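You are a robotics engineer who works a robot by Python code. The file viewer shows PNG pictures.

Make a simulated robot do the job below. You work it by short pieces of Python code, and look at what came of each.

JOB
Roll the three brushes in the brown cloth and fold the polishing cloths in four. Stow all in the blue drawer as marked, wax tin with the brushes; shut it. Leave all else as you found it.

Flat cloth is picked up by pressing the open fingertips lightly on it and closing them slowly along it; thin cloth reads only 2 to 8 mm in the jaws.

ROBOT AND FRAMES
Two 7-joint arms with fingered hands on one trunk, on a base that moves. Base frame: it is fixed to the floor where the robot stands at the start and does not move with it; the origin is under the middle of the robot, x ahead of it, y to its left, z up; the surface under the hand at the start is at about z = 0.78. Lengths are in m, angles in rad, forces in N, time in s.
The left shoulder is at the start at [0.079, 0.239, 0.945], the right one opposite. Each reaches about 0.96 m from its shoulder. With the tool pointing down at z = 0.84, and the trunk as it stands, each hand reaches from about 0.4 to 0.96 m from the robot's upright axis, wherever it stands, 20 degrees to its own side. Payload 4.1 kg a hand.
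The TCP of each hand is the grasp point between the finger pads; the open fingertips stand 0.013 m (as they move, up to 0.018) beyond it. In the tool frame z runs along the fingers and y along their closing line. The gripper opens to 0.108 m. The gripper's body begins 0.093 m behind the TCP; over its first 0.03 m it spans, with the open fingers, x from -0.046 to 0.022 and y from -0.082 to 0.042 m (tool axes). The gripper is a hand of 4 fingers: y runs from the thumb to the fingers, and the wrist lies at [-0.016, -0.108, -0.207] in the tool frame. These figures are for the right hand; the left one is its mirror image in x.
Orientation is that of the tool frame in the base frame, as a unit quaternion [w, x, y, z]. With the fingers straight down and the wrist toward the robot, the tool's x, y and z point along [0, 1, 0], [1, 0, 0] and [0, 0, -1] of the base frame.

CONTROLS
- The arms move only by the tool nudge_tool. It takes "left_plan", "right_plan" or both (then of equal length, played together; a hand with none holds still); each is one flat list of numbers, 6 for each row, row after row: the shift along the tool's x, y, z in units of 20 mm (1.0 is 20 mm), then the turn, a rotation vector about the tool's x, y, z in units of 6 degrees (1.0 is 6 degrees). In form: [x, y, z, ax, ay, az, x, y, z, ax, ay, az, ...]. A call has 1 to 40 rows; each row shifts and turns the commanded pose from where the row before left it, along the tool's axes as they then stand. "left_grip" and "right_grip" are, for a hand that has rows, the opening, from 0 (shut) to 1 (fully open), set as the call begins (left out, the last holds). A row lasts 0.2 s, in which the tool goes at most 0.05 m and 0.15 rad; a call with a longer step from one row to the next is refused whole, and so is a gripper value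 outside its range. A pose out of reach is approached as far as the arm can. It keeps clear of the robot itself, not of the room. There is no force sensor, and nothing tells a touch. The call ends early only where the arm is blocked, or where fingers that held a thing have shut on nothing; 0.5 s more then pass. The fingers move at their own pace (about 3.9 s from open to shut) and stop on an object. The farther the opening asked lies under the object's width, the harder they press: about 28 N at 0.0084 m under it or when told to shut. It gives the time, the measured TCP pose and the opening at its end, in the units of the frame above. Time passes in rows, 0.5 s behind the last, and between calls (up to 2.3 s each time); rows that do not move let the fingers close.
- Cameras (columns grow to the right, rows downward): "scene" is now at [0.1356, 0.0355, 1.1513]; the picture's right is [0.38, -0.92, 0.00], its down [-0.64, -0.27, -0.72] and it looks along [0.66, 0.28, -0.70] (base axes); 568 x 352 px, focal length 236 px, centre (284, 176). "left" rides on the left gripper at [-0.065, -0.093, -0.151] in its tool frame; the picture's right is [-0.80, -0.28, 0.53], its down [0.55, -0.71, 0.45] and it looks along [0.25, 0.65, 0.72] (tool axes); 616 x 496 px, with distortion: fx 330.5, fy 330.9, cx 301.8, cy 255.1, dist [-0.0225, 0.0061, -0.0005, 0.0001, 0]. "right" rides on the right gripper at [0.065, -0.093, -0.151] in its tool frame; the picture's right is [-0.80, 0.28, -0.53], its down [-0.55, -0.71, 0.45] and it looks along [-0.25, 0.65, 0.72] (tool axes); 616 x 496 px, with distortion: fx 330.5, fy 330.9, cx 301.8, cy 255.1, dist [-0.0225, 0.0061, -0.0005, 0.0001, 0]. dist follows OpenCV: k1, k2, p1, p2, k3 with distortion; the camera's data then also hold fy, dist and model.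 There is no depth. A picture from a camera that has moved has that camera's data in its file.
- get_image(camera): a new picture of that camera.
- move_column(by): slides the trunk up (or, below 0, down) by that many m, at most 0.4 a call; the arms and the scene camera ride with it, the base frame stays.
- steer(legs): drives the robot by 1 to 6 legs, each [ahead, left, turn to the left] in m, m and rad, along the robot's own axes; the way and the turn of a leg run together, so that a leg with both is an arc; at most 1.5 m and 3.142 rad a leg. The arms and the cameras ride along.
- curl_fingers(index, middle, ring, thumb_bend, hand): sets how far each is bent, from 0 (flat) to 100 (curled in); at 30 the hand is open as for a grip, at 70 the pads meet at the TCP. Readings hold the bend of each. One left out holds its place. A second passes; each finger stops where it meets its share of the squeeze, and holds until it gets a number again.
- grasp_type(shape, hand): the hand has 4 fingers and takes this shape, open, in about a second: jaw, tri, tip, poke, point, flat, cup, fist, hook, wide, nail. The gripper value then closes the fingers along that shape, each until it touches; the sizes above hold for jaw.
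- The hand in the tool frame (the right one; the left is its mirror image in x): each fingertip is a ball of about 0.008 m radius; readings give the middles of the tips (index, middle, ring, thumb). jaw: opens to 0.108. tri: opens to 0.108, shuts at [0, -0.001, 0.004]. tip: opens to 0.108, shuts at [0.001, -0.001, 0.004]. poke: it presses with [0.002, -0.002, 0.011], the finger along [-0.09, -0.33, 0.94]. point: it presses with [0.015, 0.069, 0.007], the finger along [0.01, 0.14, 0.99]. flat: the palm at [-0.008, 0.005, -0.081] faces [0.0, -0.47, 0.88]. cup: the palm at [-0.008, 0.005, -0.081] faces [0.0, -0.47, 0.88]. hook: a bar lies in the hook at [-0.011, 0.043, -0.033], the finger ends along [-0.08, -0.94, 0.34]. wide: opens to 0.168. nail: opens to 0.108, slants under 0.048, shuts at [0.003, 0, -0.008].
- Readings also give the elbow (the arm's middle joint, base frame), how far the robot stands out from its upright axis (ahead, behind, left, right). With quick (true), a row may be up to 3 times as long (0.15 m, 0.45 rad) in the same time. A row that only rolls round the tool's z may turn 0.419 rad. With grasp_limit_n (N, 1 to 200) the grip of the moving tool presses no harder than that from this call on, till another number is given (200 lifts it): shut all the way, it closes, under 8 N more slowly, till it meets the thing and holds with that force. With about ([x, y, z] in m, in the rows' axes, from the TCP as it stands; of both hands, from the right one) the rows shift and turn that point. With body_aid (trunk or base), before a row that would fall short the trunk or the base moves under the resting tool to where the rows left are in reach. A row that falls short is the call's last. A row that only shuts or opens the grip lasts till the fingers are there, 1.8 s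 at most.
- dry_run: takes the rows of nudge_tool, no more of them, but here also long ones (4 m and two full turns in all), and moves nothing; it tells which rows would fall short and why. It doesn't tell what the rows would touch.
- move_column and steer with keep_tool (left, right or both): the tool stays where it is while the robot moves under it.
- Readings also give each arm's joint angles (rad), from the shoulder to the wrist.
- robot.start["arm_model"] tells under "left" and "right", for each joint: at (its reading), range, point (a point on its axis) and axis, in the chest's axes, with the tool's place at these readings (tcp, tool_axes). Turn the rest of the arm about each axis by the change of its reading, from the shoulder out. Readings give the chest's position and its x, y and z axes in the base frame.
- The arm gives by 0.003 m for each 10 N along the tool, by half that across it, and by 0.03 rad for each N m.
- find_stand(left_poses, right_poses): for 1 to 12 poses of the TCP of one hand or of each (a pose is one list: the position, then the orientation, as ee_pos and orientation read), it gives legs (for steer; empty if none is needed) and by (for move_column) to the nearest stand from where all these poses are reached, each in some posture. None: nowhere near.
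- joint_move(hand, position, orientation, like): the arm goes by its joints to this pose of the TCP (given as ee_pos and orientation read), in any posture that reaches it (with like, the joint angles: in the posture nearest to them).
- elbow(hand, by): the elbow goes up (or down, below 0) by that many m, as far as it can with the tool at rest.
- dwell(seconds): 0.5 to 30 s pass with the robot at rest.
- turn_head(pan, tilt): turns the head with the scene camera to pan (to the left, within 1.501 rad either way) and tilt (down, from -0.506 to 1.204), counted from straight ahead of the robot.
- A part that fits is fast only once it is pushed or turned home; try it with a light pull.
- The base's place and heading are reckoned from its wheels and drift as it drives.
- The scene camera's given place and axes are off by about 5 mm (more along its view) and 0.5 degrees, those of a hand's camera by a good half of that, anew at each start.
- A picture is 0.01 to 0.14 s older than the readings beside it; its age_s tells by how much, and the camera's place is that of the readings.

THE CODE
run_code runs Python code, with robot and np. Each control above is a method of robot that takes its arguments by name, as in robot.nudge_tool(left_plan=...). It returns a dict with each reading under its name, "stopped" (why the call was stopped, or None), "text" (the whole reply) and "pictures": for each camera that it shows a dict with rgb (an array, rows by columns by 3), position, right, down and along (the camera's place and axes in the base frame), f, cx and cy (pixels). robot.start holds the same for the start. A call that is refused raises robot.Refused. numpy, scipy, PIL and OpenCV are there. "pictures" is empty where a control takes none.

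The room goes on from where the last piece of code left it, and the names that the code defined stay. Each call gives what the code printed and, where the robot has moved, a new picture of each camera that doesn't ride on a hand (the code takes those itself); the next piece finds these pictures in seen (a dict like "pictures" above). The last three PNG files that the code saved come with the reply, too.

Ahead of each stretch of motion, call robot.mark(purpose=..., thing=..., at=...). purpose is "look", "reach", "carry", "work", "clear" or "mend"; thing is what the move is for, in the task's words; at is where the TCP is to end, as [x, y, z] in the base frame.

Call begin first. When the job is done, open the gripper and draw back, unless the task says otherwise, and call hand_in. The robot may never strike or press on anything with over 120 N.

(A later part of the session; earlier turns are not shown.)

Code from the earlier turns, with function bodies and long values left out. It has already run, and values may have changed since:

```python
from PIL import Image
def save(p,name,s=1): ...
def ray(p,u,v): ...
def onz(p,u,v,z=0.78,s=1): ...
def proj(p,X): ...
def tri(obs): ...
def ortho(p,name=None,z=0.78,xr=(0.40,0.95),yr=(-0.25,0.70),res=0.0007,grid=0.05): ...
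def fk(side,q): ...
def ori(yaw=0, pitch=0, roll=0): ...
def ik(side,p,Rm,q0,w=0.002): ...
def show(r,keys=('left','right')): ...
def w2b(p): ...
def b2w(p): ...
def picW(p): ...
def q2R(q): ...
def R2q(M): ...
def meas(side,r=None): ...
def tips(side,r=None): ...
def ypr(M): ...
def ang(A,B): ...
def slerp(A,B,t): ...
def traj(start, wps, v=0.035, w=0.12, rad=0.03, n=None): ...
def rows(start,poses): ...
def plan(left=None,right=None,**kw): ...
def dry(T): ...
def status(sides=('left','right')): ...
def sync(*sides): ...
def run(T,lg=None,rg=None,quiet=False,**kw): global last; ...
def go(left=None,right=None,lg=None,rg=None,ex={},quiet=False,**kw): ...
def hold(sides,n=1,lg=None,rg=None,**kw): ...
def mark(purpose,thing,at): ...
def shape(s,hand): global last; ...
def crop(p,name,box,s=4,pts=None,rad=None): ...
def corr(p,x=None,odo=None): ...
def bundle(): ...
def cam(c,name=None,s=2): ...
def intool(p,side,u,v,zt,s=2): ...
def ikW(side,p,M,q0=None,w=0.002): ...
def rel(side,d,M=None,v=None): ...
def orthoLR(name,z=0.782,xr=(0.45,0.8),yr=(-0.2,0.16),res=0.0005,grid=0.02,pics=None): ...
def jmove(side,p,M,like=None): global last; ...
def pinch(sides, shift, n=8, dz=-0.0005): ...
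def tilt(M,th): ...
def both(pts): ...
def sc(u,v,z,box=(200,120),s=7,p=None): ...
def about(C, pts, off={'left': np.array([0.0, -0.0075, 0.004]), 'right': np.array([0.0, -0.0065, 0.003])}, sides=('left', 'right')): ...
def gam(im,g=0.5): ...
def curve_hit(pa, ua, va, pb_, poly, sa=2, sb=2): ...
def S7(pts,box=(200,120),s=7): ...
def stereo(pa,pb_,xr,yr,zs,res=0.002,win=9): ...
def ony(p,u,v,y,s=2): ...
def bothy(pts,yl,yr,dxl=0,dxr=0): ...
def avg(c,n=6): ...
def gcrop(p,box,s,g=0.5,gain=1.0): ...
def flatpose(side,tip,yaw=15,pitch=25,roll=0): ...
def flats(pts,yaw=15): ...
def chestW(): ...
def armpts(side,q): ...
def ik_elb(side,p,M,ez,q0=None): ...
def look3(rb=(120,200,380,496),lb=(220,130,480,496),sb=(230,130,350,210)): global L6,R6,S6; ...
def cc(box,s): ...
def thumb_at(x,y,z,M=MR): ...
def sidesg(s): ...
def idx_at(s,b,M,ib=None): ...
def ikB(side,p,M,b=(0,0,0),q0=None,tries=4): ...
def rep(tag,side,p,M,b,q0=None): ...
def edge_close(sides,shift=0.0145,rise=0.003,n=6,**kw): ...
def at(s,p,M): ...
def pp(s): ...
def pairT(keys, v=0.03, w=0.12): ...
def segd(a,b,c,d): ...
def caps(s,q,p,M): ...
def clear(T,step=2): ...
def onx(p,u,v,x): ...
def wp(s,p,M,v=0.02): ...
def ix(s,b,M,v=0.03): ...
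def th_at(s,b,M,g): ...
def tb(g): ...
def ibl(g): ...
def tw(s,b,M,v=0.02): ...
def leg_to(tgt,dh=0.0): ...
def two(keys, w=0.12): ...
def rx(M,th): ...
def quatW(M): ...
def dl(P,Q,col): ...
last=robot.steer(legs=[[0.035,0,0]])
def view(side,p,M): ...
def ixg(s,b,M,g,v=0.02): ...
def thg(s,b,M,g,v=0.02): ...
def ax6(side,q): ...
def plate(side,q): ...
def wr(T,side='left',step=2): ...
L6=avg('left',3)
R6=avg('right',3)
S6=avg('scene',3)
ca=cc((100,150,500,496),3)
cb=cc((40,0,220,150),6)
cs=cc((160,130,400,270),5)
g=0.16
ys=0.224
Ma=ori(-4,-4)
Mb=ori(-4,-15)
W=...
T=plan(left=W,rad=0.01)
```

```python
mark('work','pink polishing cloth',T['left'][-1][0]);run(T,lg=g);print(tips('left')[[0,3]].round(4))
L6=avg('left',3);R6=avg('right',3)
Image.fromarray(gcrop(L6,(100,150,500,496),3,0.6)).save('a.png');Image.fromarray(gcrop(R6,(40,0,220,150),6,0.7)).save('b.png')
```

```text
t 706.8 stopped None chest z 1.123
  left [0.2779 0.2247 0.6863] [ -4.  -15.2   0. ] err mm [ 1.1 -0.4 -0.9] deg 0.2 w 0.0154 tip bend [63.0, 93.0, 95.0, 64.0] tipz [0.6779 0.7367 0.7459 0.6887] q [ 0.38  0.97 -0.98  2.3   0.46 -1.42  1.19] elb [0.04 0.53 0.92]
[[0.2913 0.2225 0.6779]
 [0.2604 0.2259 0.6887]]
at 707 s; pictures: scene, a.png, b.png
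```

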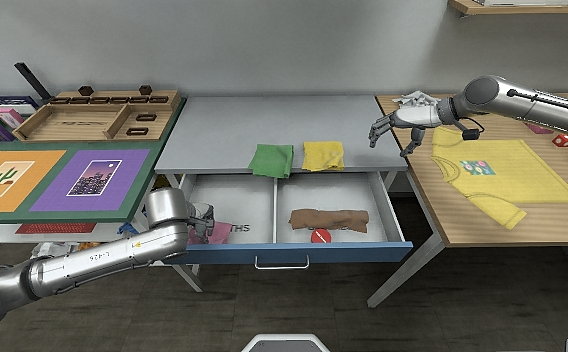

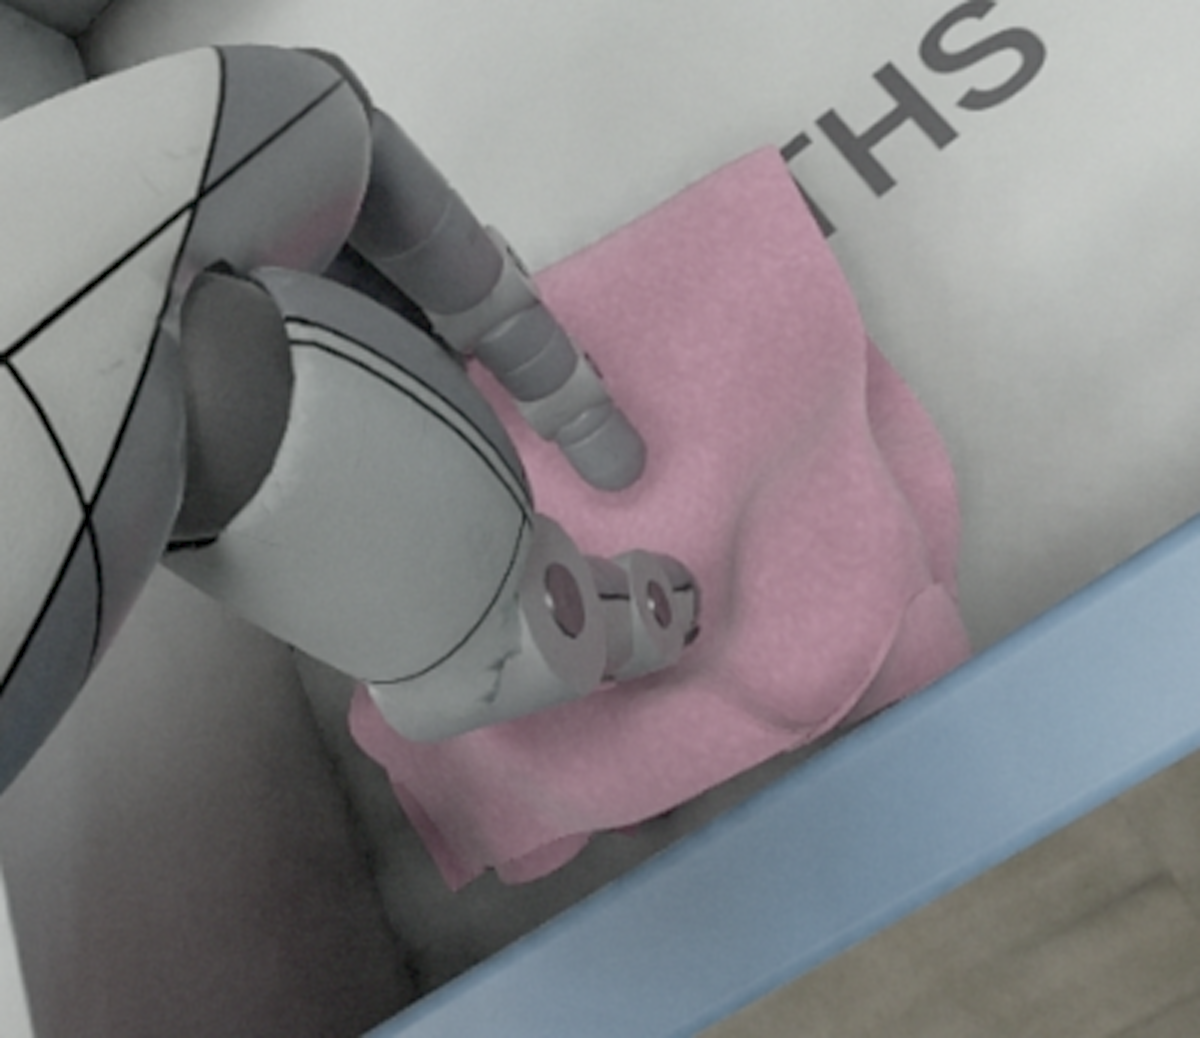

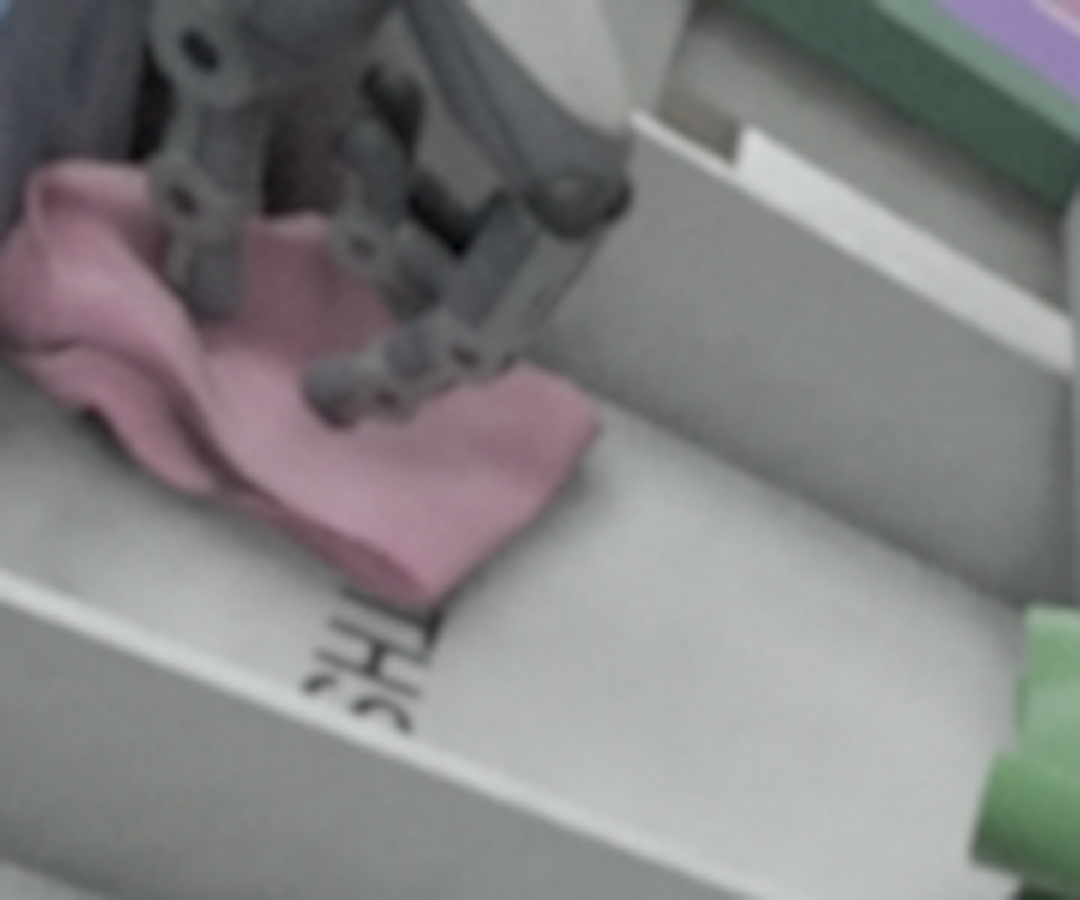

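```python
n=12;Tl=[]
for i in range(1,n+1):
    s=i/n;gi=0.16+(0.70-0.16)*min(1,i/11)
    b=np.array([0.292+(0.368-0.292)*s,0.2225,0.6779+(0.6742-0.6779)*min(1,i/2)])
    d=0.0175+0.104*gi;dz=0.0125+(0.0065-0.0125)*min(1,s*1.6)
    M=ori(-4,-np.degrees(np.arcsin(min(0.27,(dz-0.002)/d))))
    Tl.append((ixg('left',b,M,gi)[0],M))
T={'left':Tl};wr(T,step=3)
mark('mend','pink polishing cloth',Tl[-1][0]);run(T,lg=0.70);print(tips('left')[[0,3]].round(4))
L6=avg('left',3);R6=avg('right',3)
Image.fromarray(gcrop(L6,(100,150,500,496),3,0.6)).save('a.png');Image.fromarray(gcrop(R6,(40,0,220,150),6,0.7)).save('b.png')
```

```text
0 tcp [0.281 0.224 0.685] plate [0.156 0.235 0.837] elb [0.08 0.54 0.98] err 0.0
3 tcp [0.291 0.224 0.682] plate [0.15  0.235 0.819] elb [0.05 0.54 0.95] err 0.0
6 tcp [0.302 0.225 0.681] plate [0.152 0.233 0.809] elb [0.03 0.54 0.93] err 0.0
9 tcp [0.313 0.225 0.68 ] plate [0.161 0.233 0.806] elb [0.04 0.53 0.92] err 0.0
11 tcp [0.323 0.226 0.68 ] plate [0.171 0.234 0.806] elb [0.04 0.53 0.92] err 0.0
t 709.6 stopped None chest z 1.1231
  left [0.3245 0.2249 0.6797] [-4.  -3.   0.1] err mm [ 1.  -0.7 -0.7] deg 0.2 w 0.0778 tip bend [42.0, 93.0, 95.0, 41.0] tipz [0.6726 0.731  0.7396 0.6796] q [ 0.34  0.94 -0.99  2.21  0.21 -1.27  1.2 ] elb [0.03 0.52 0.9 ]
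[[0.3694 0.2214 0.6726]
 [0.2799 0.2329 0.6796]]
at 710 s; pictures: scene, a.png, b.png
```

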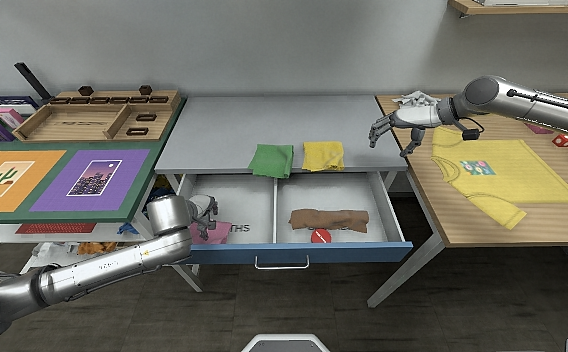

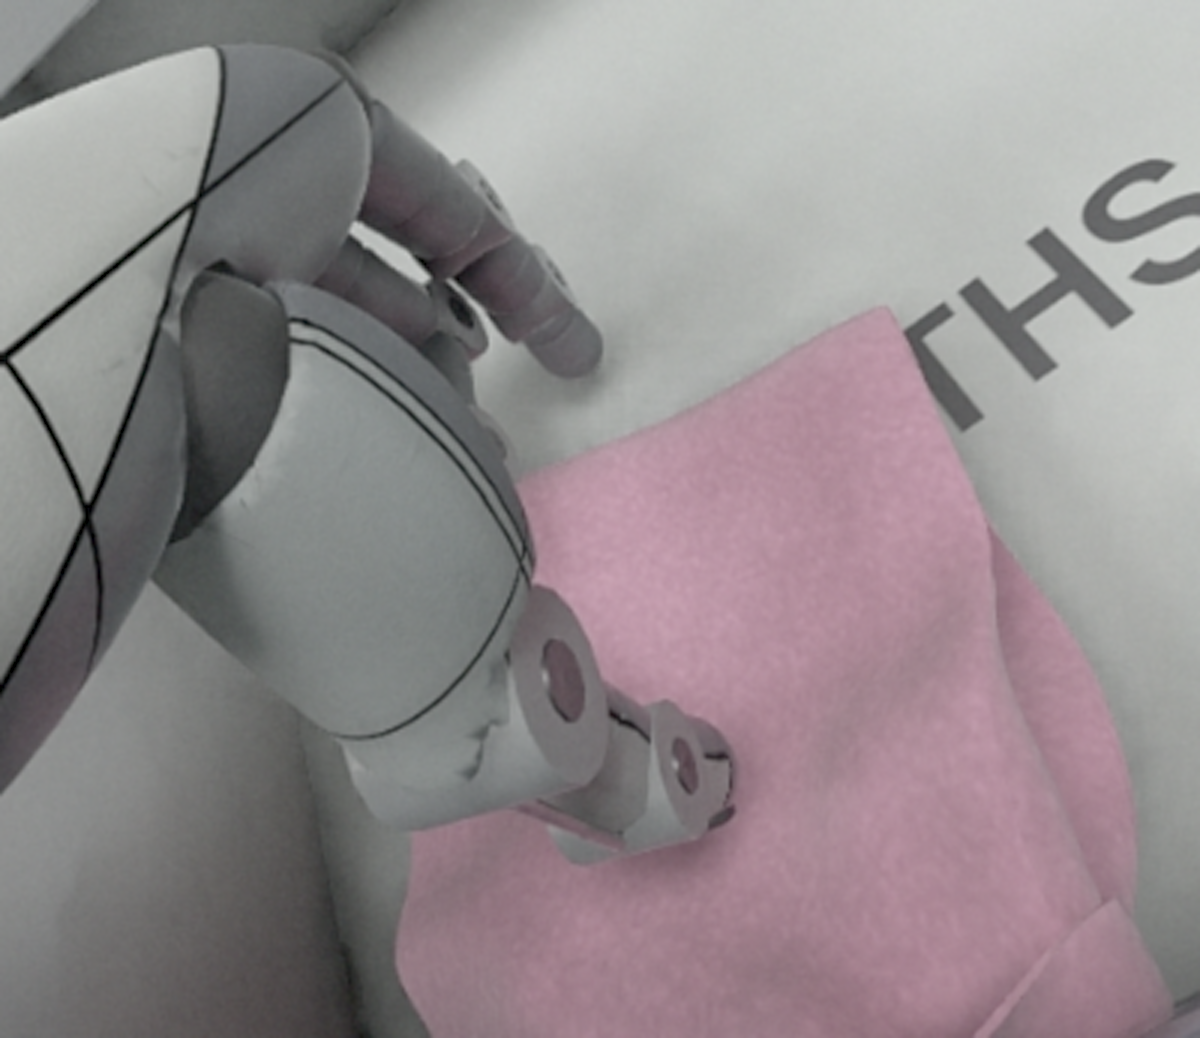

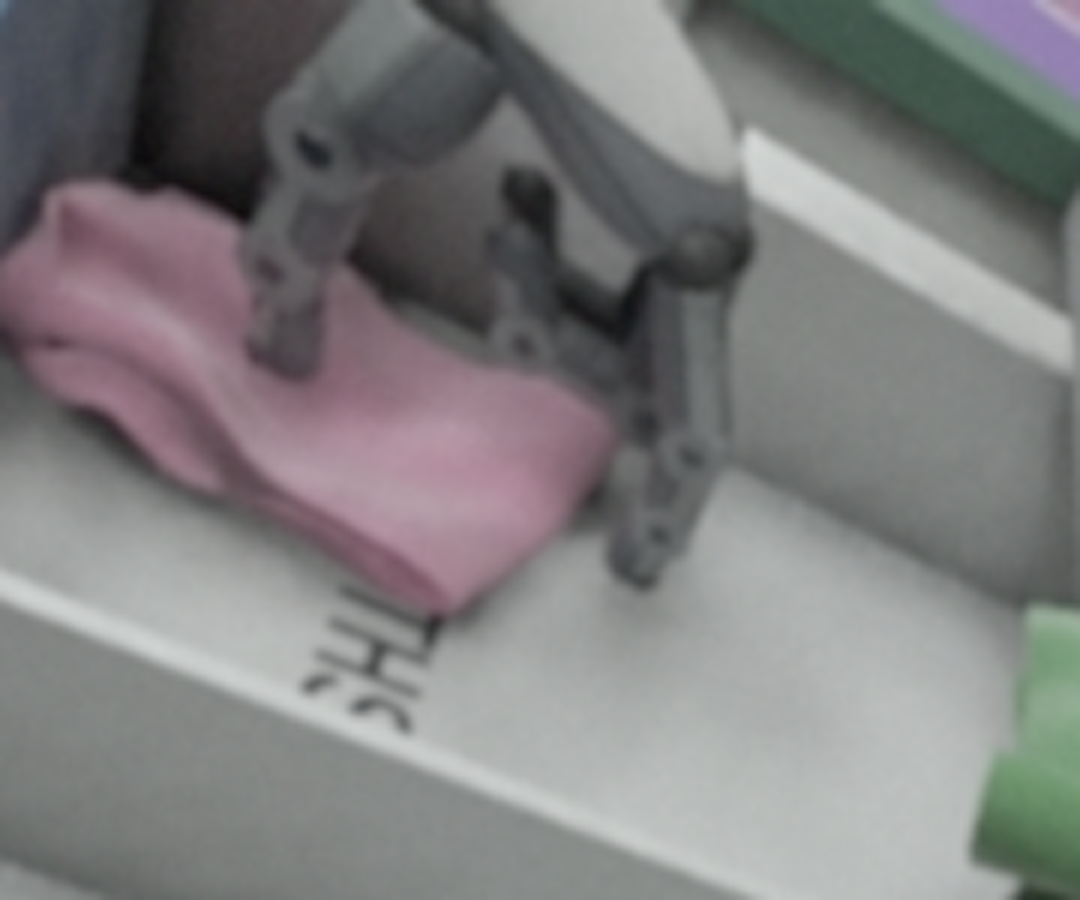

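```python
g=0.2;yi=0.228
T=plan(left=[((0.321,0.227,0.694),ori(-4,-5),0.006),ixg('left',(0.324,yi,0.686),ori(-4,-8),g,0.003),ixg('left',(0.322,yi,0.6702),ori(-4,-9),g,0.005)],rad=0.004,n=12)
mark('mend','pink polishing cloth',T['left'][-1][0]);run(T,lg=g);print(tips('left')[[0,3]].round(4),last['left_fingertips'])
L6=avg('left',3);R6=avg('right',3)
Image.fromarray(gcrop(L6,(100,150,500,496),3,0.6)).save('a.png');Image.fromarray(gcrop(R6,(20,0,200,150),6,0.7)).save('b.png')
```

```text
t 712.7 stopped None chest z 1.1232
  left [0.3063 0.228  0.6783] [-4.  -8.8 -0.2] err mm [ 2.3 -1.3  1.2] deg 0.2 w 0.023 tip bend [63.0, 93.0, 95.0, 62.0] tipz [0.6712 0.7295 0.7382 0.6782] q [ 0.35  0.96 -0.98  2.24  0.34 -1.32  1.18] elb [0.03 0.53 0.91]
[[0.3224 0.2255 0.6712]
 [0.2872 0.2304 0.6782]] [[-0.0014, 0.0171, 0.0045], [0.0104, -0.0046, -0.0511], [0.0265, -0.008, -0.0595], [0.0011, -0.019, 0.0031]]
at 713 s; pictures: scene, a.png, b.png
```

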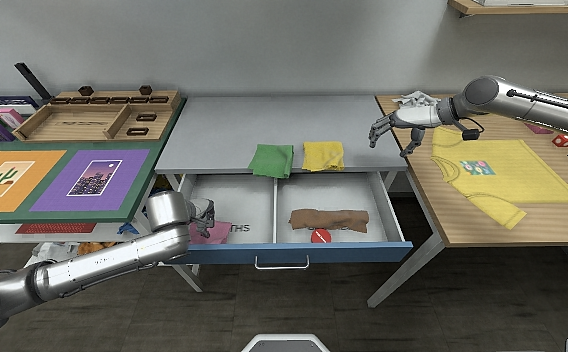

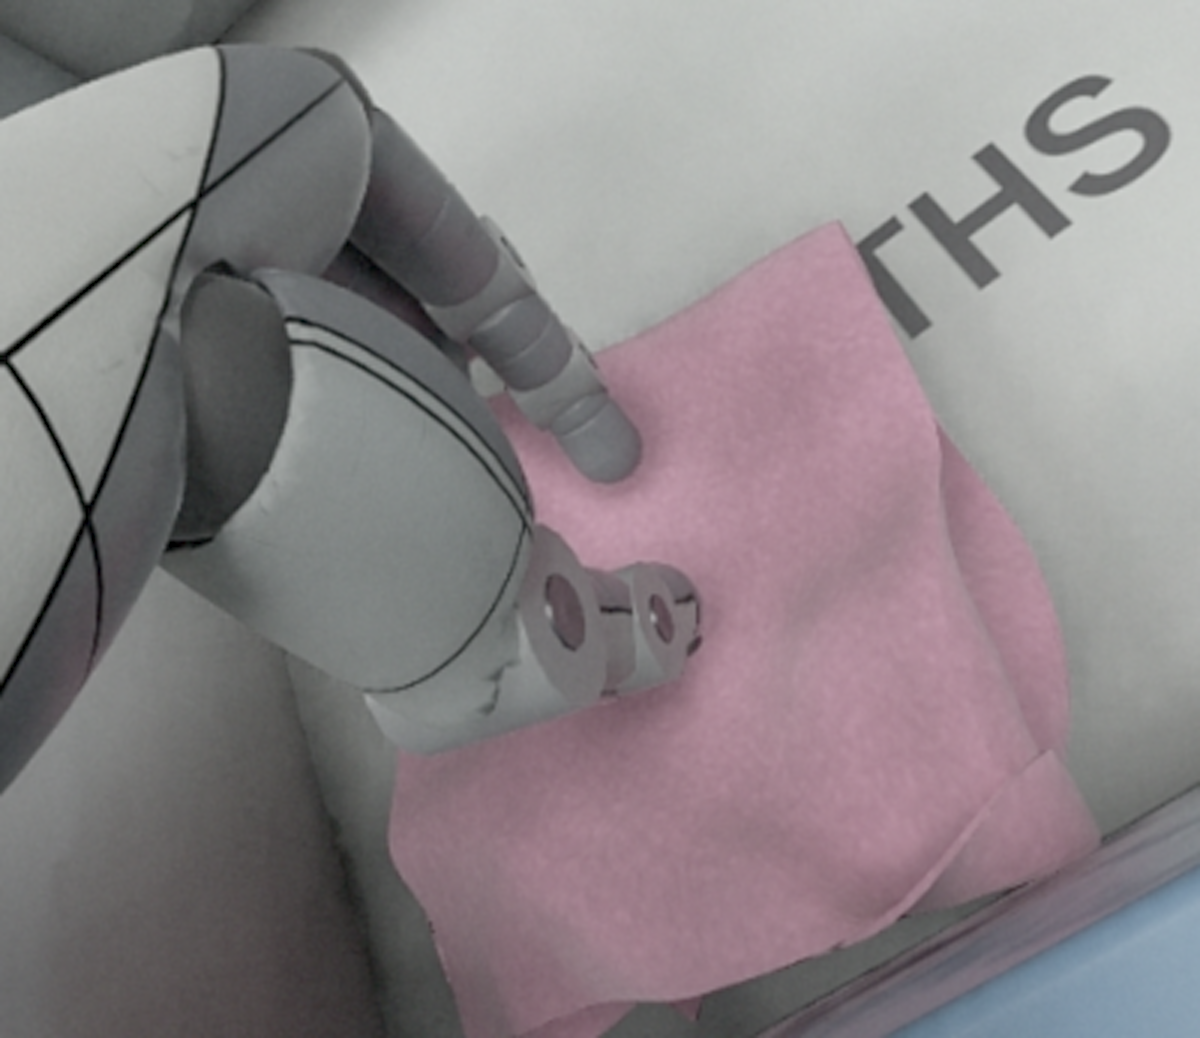

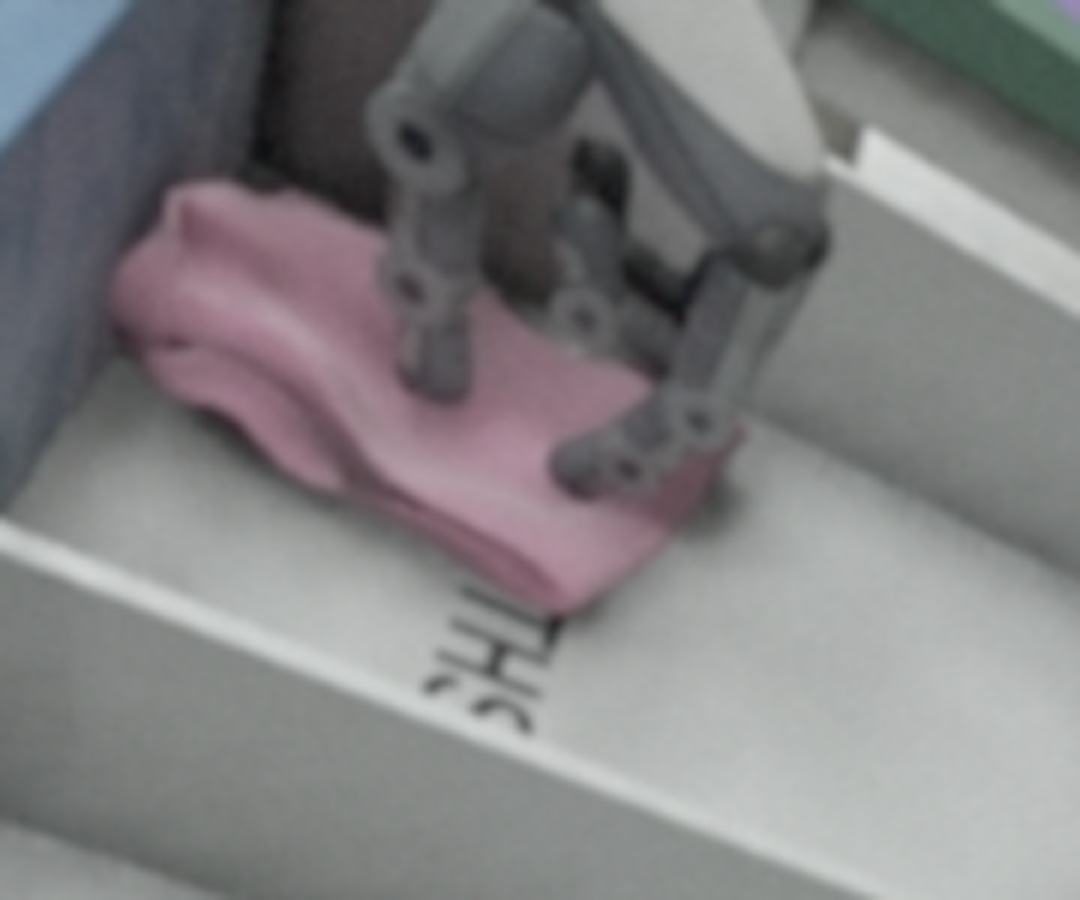

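```python
n=14;Tl=[]
for i in range(1,n+1):
    s=i/n;gi=0.2+(0.84-0.2)*min(1,i/13)
    b=np.array([0.322+(0.418-0.322)*s,yi,0.6712])
    d=0.0175+0.104*gi;dz=0.0080+(0.0055-0.0080)*min(1,s*1.6)
    M=ori(-4,-np.degrees(np.arcsin(min(0.27,(dz-0.002)/d))))
    Tl.append((ixg('left',b,M,gi)[0],M))
T={'left':Tl}
mark('mend','pink polishing cloth',Tl[-1][0]);run(T,lg=0.84);print(tips('left')[[0,3]].round(4),last['left_fingertips'])
L6=avg('left',3);R6=avg('right',3)
Image.fromarray(gcrop(L6,(100,150,500,496),3,0.6)).save('a.png');Image.fromarray(gcrop(R6,(40,0,220,150),6,0.7)).save('b.png')
```

```text
t 716.0 stopped None chest z 1.1225
  left [0.3673 0.2308 0.6767] [-4.  -1.9  0. ] err mm [ 1.2 -0.8 -0.2] deg 0.0 w 0.0922 tip bend [35.0, 93.0, 95.0, 36.0] tipz [0.671  0.7279 0.7364 0.6756] q [ 0.39  0.92 -0.97  2.1   0.26 -1.2   1.17] elb [0.05 0.51 0.9 ]
[[0.421  0.2267 0.671 ]
 [0.3151 0.2404 0.6756]] [[-0.0003, 0.0541, 0.0039], [0.0104, -0.0046, -0.0511], [0.0265, -0.008, -0.0595], [0.0059, -0.0526, 0.0029]]
at 716 s; pictures: scene, a.png, b.png
```

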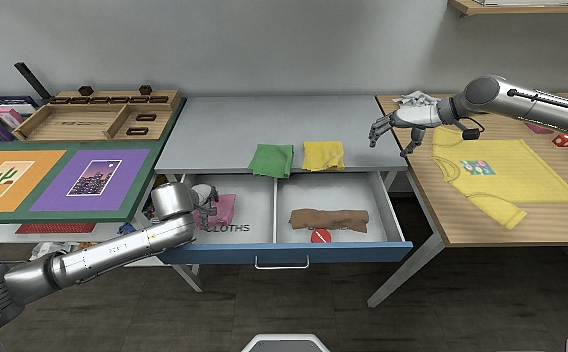

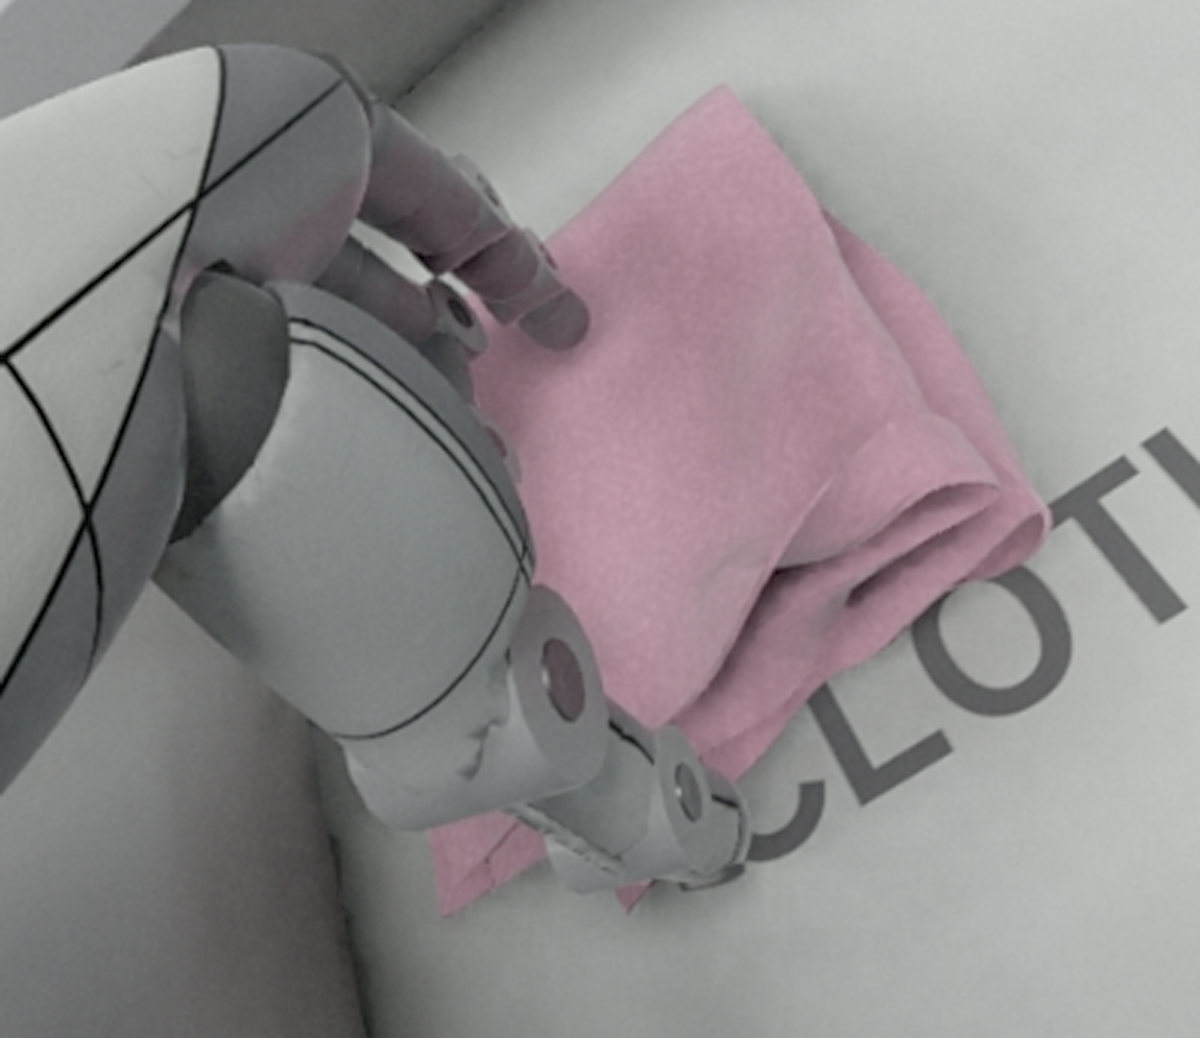

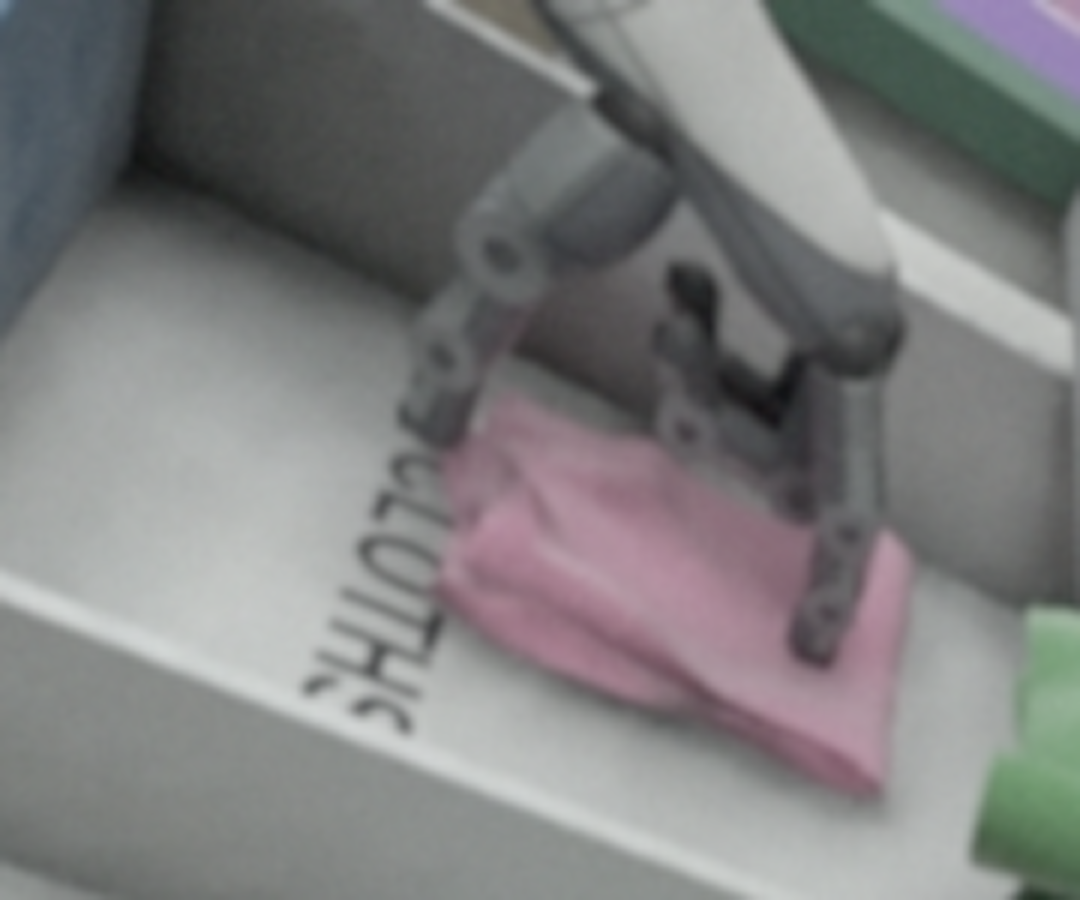

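```python
MS=ori(-4,38);g=0.70;yg=0.058
W=[((0.364,0.230,0.70),ori(-4,0),0.012),((0.365,0.205,0.79),ori(-4,14),0.025),((0.385,0.11,0.815),ori(-4,30),0.025),thg('left',(0.392,yg,0.765),ori(-4,36),g,0.018)]
T=plan(left=W,rad=0.025);wr(T,step=2);dry(T);clear(T,step=5)
```

```text
0 tcp [0.365 0.231 0.689] plate [0.209 0.238 0.809] elb [0.06 0.53 0.93] err 0.0
2 tcp [0.364 0.224 0.72 ] plate [0.199 0.235 0.829] elb [0.06 0.53 0.93] err 0.0
4 tcp [0.365 0.211 0.767] plate [0.186 0.222 0.854] elb [0.04 0.52 0.91] err 0.0
6 tcp [0.371 0.177 0.797] plate [0.175 0.155 0.872] elb [-0.02  0.38  0.78] err 0.0
8 tcp [0.381 0.131 0.809] plate [0.171 0.115 0.855] elb [-0.02  0.35  0.76] err 0.0
10 tcp [0.397 0.094 0.809] plate [0.181 0.091 0.831] elb [-0.01  0.33  0.76] err 0.0
12 tcp [0.417 0.067 0.799] plate [0.2   0.076 0.807] elb [0.01 0.33 0.77] err 0.0
13 tcp [0.427 0.054 0.795] plate [0.21  0.068 0.796] elb [0.03 0.32 0.77] err 0.0
DRY 14 rows: every row is in reach
left fingertips at the last pose, as now bent (base frame): [[0.556, 0.291, 0.822], [0.477, 0.299, 0.833], [0.468, 0.316, 0.838], [0.469, 0.295, 0.76]]
0 gap 0.336 upper-upper err 0.0 0.0 elb [0.06 0.53 0.93] [ 0.09 -0.57  1.03]
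5 gap 0.337 upper-upper err 0.0 0.0 elb [0.03 0.5  0.87] [ 0.09 -0.57  1.03]
10 gap 0.337 upper-upper err 0.0 0.0 elb [0.02 0.36 0.78] [ 0.09 -0.57  1.03]
13 gap 0.306 cam-fing err 0.0 0.0 elb [0.03 0.32 0.77] [ 0.09 -0.57  1.03]
at 716 s; pictures: scene
```

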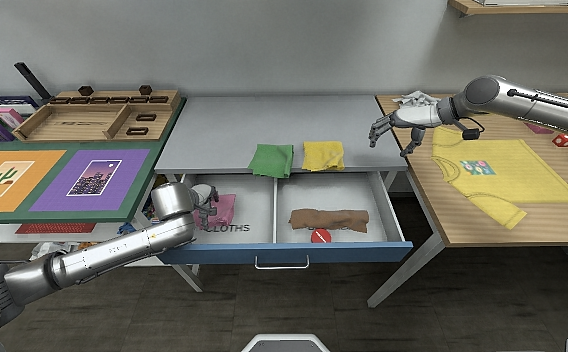

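```python
mark('reach','green polishing cloth',T['left'][-1][0]);run(T,lg=g);print(tips('left')[[0,3]].round(4),plate('left',np.array(last['left_joint angles'])).round(3))
L6=avg('left',4);R6=avg('right',4);S6=avg('scene',3)
Image.fromarray(gcrop(L6,(200,130,560,450),3.4,0.7)).save('a.png');Image.fromarray(gcrop(R6,(150,60,330,210),6,0.7)).save('b.png');Image.fromarray(gcrop(S6,(160,130,400,270),5,0.7)).save('c.png')
```

```text
t 719.3 stopped None chest z 1.1229
  left [0.4284 0.0525 0.7941] [-4.2 35.8  0.2] err mm [ 1.  -1.  -0.5] deg 0.3 w 0.0762 tip bend [42.0, 93.0, 95.0, 41.0] tipz [0.8174 0.8329 0.8374 0.7645] q [ 0.48  0.52 -1.1   2.   -0.57 -1.29  1.36] elb [0.09 0.39 0.83]
[[0.4661 0.0499 0.8174]
 [0.3939 0.0608 0.7645]] [0.223 0.085 0.796]
at 719 s; pictures: scene, a.png, b.png, c.png
```

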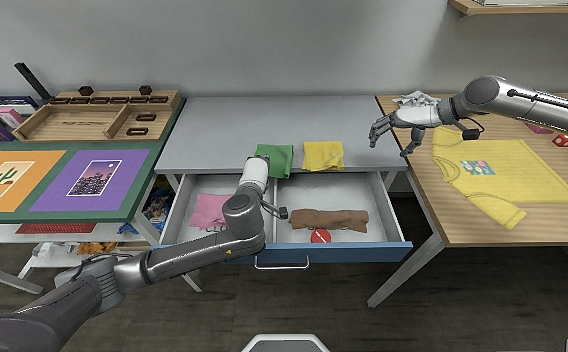

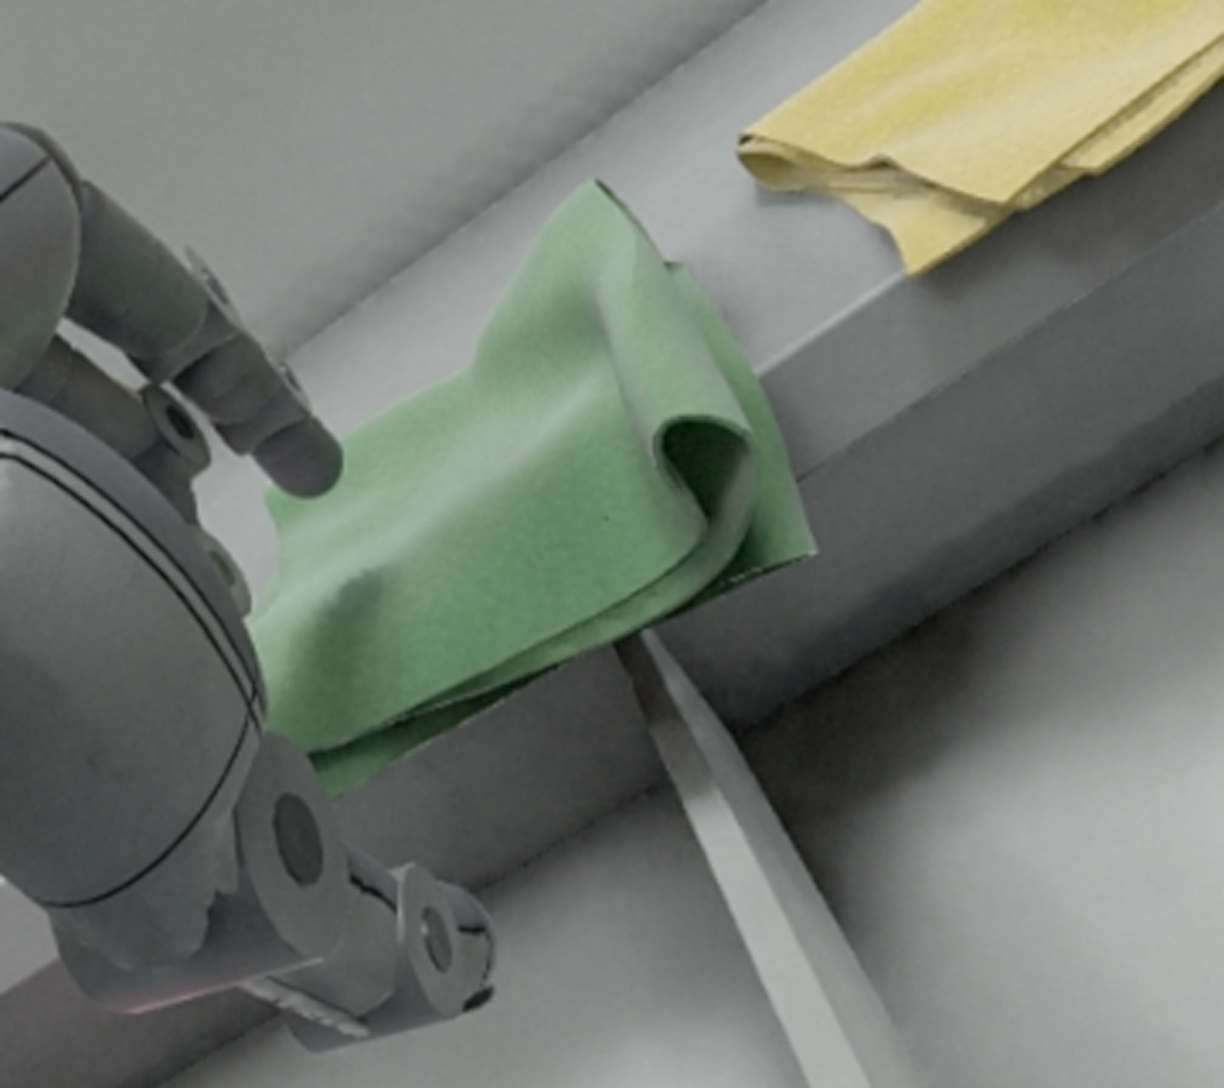

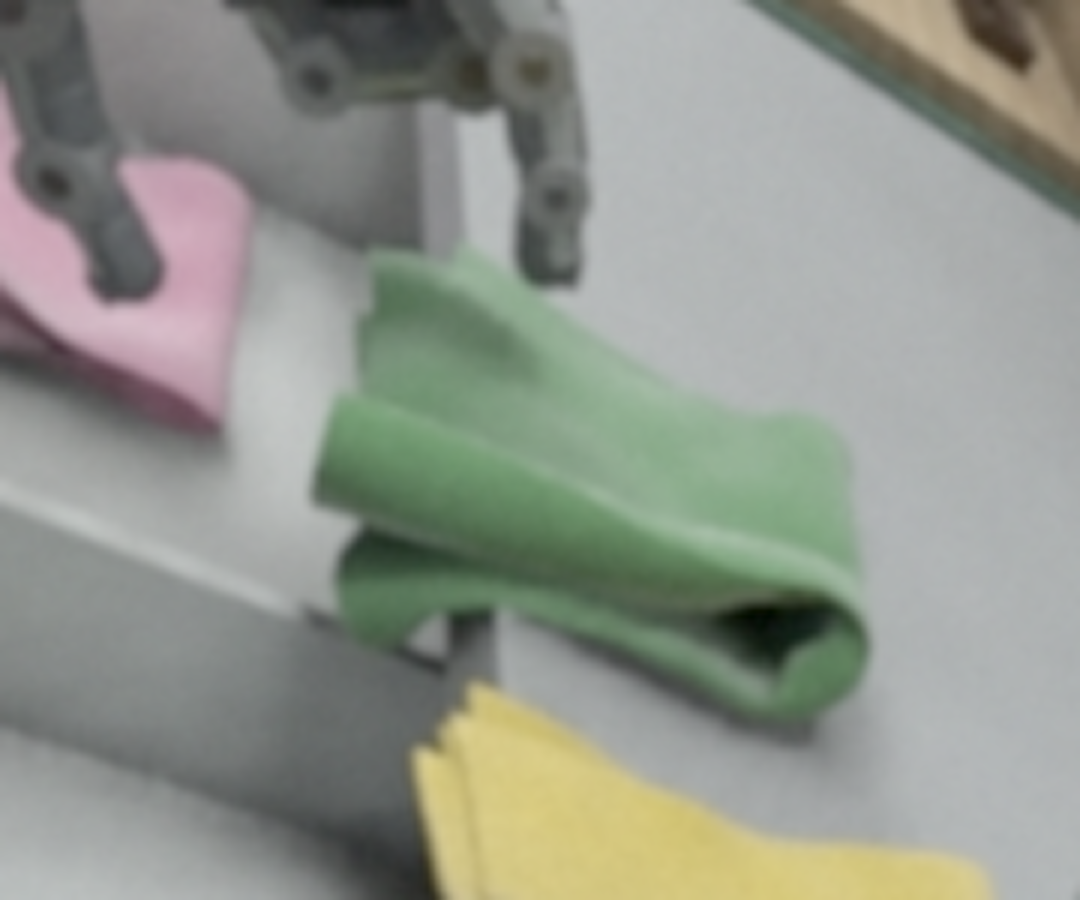

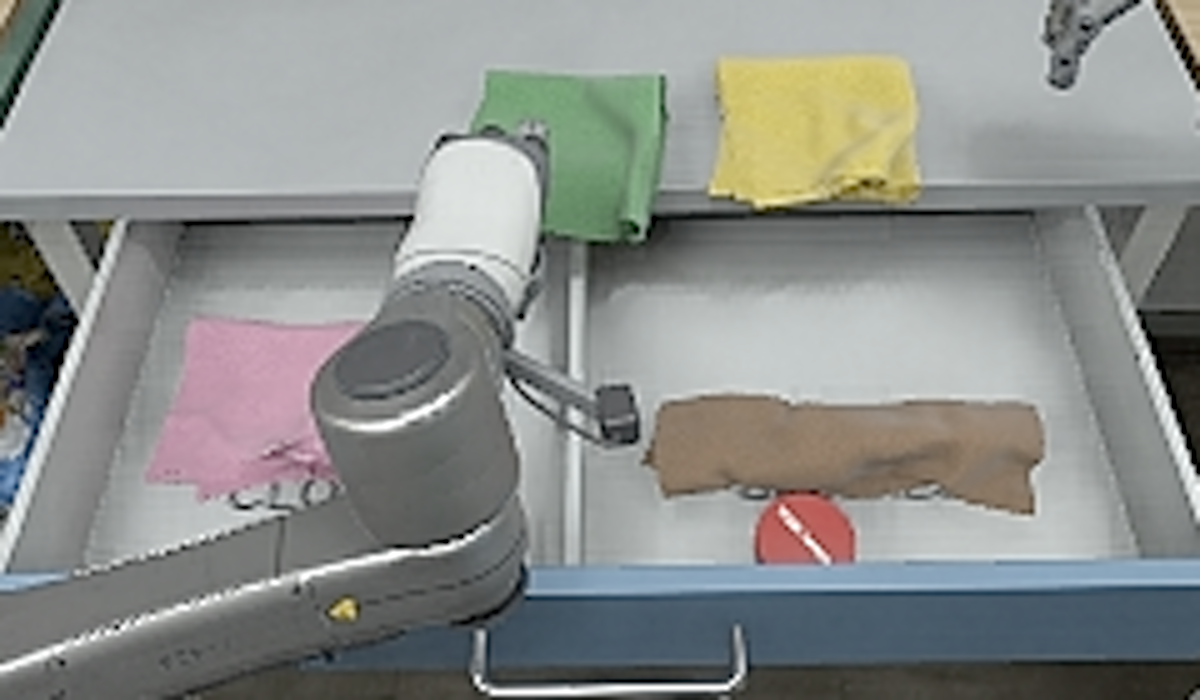

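```python
ca=cc((200,130,560,450),3.4);cb=cc((150,60,330,210),6);cs=cc((160,130,400,270),5)
print('low corner',tri([(L6,*ca(815,552),1),(R6,*cb(375,645),1)]))
print('tube',tri([(L6,*ca(750,440),1),(R6,*cb(315,495),1)]),tri([(L6,*ca(690,415),1),(R6,*cb(320,455),1)]))
for u,v in [(335,797),(470,720),(615,645),(720,588)]:
    print((u,v),[onx(L6,*ca(u,v),x).round(3) for x in (0.44,0.45,0.46)])
print('top');
for u,v in [(315,752),(450,692),(600,615)]:
    print((u,v),[onx(L6,*ca(u,v),x).round(3) for x in (0.425,0.435,0.445)])
print('top hem via right', curve_hit(R6,*cb(360,350),L6,[ca(315,752),ca(450,692),ca(600,615),ca(705,530)],1,1),curve_hit(R6,*cb(362,322),L6,[ca(200,800),ca(315,752),ca(450,692),ca(600,615),ca(705,530)],1,1))
print('low via right', curve_hit(R6,*cb(338,580),L6,[ca(335,797),ca(470,720),ca(615,645),ca(720,588),ca(815,552)],1,1))
print('edge',onz(L6,*ca(830,325),0.7805).round(3),onx(L6,*ca(900,420),0.47).round(3))
print('yellow',[onz(L6,*ca(u,v),0.783).round(3) for u,v in [(912,277),(1020,208),(1095,173),(1220,65)]],[onz(S6,*cs(u,v),0.785).round(3) for u,v in [(712,192),(760,207),(820,203),(918,198),(718,62),(905,60)]])
```

```text
low corner (array([ 0.4571, -0.0178,  0.7501]), [0.0007, 0.0007])
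tube (array([ 0.4329, -0.0187,  0.7827]), [0.0028, 0.0028]) (array([ 0.4317, -0.0141,  0.7905]), [0.0045, 0.0045])
(335, 797) [array([0.44 , 0.077, 0.769]), array([0.45 , 0.081, 0.764]), array([0.46 , 0.086, 0.759])]
(470, 720) [array([0.44 , 0.048, 0.768]), array([0.45 , 0.051, 0.762]), array([0.46 , 0.054, 0.757])]
(615, 645) [array([0.44 , 0.02 , 0.765]), array([0.45 , 0.021, 0.759]), array([0.46 , 0.022, 0.754])]
(720, 588) [array([ 0.44 , -0.   ,  0.763]), array([ 0.45 , -0.   ,  0.757]), array([ 0.46 , -0.   ,  0.752])]
top
(315, 752) [array([0.425, 0.068, 0.786]), array([0.435, 0.072, 0.781]), array([0.445, 0.076, 0.776])]
(450, 692) [array([0.425, 0.044, 0.781]), array([0.435, 0.046, 0.777]), array([0.445, 0.049, 0.772])]
(600, 615) [array([0.425, 0.017, 0.778]), array([0.435, 0.018, 0.773]), array([0.445, 0.019, 0.768])]
top hem via right (array([0.4445, 0.0553, 0.7729]), np.float64(0.2)) (array([0.4443, 0.0643, 0.7746]), np.float64(0.16))
low via right (array([ 0.4462, -0.0101,  0.7574]), np.float64(0.18))
edge [ 0.467 -0.044  0.78 ] [ 0.47  -0.046  0.756]
yellow [array([ 0.457, -0.057,  0.783]), array([ 0.456, -0.077,  0.783]), array([ 0.45 , -0.087,  0.783]), array([ 0.458, -0.115,  0.783])] [array([ 0.46 , -0.061,  0.785]), array([ 0.447, -0.09 ,  0.785]), array([ 0.45 , -0.128,  0.785]), array([ 0.453, -0.19 ,  0.785]), array([ 0.585, -0.072,  0.785]), array([ 0.585, -0.203,  0.785])]
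at 719 s; pictures: none, as the robot has not moved
```

```python
yg=0.056
T=plan(left=[thg('left',(0.425,yg+0.001,0.7455),MS,g,0.012),thg('left',(0.4625,yg,0.7435),MS,g,0.009)],rad=0.008);wr(T)
mark('reach','green polishing cloth',T['left'][-1][0]);run(T);print(tips('left')[[0,3]].round(4),plate('left',np.array(last['left_joint angles'])).round(3))
L6=avg('left',4);R6=avg('right',4)
Image.fromarray(gcrop(L6,(220,220,460,440),4.5,0.55)).save('a.png');Image.fromarray(gcrop(R6,(150,60,330,210),6,0.7)).save('b.png')
```

```text
0 tcp [0.437 0.053 0.789] plate [0.222 0.075 0.787] elb [0.04 0.34 0.78] err 0.0
2 tcp [0.456 0.053 0.779] plate [0.241 0.078 0.772] elb [0.04 0.33 0.78] err 0.0
4 tcp [0.473 0.052 0.776] plate [0.259 0.08  0.768] elb [0.06 0.33 0.79] err 0.0
6 tcp [0.489 0.052 0.775] plate [0.277 0.081 0.767] elb [0.07 0.33 0.79] err 0.0
7 tcp [0.497 0.052 0.774] plate [0.285 0.082 0.766] elb [0.08 0.33 0.8 ] err 0.0
t 721.4 stopped None chest z 1.1229
  left [0.4982 0.0494 0.7729] [-4.2 37.8  0.1] err mm [ 1.3 -2.2 -1.5] deg 0.2 w 0.0762 tip bend [42.0, 93.0, 95.0, 41.0] tipz [0.7975 0.8105 0.8148 0.7421] q [ 0.56  0.5  -1.08  1.76 -0.57 -1.12  1.46] elb [0.12 0.37 0.84]
[[0.5351 0.0468 0.7975]
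 [0.4647 0.0575 0.7421]] [0.298 0.084 0.769]
at 722 s; pictures: scene, a.png, b.png
```

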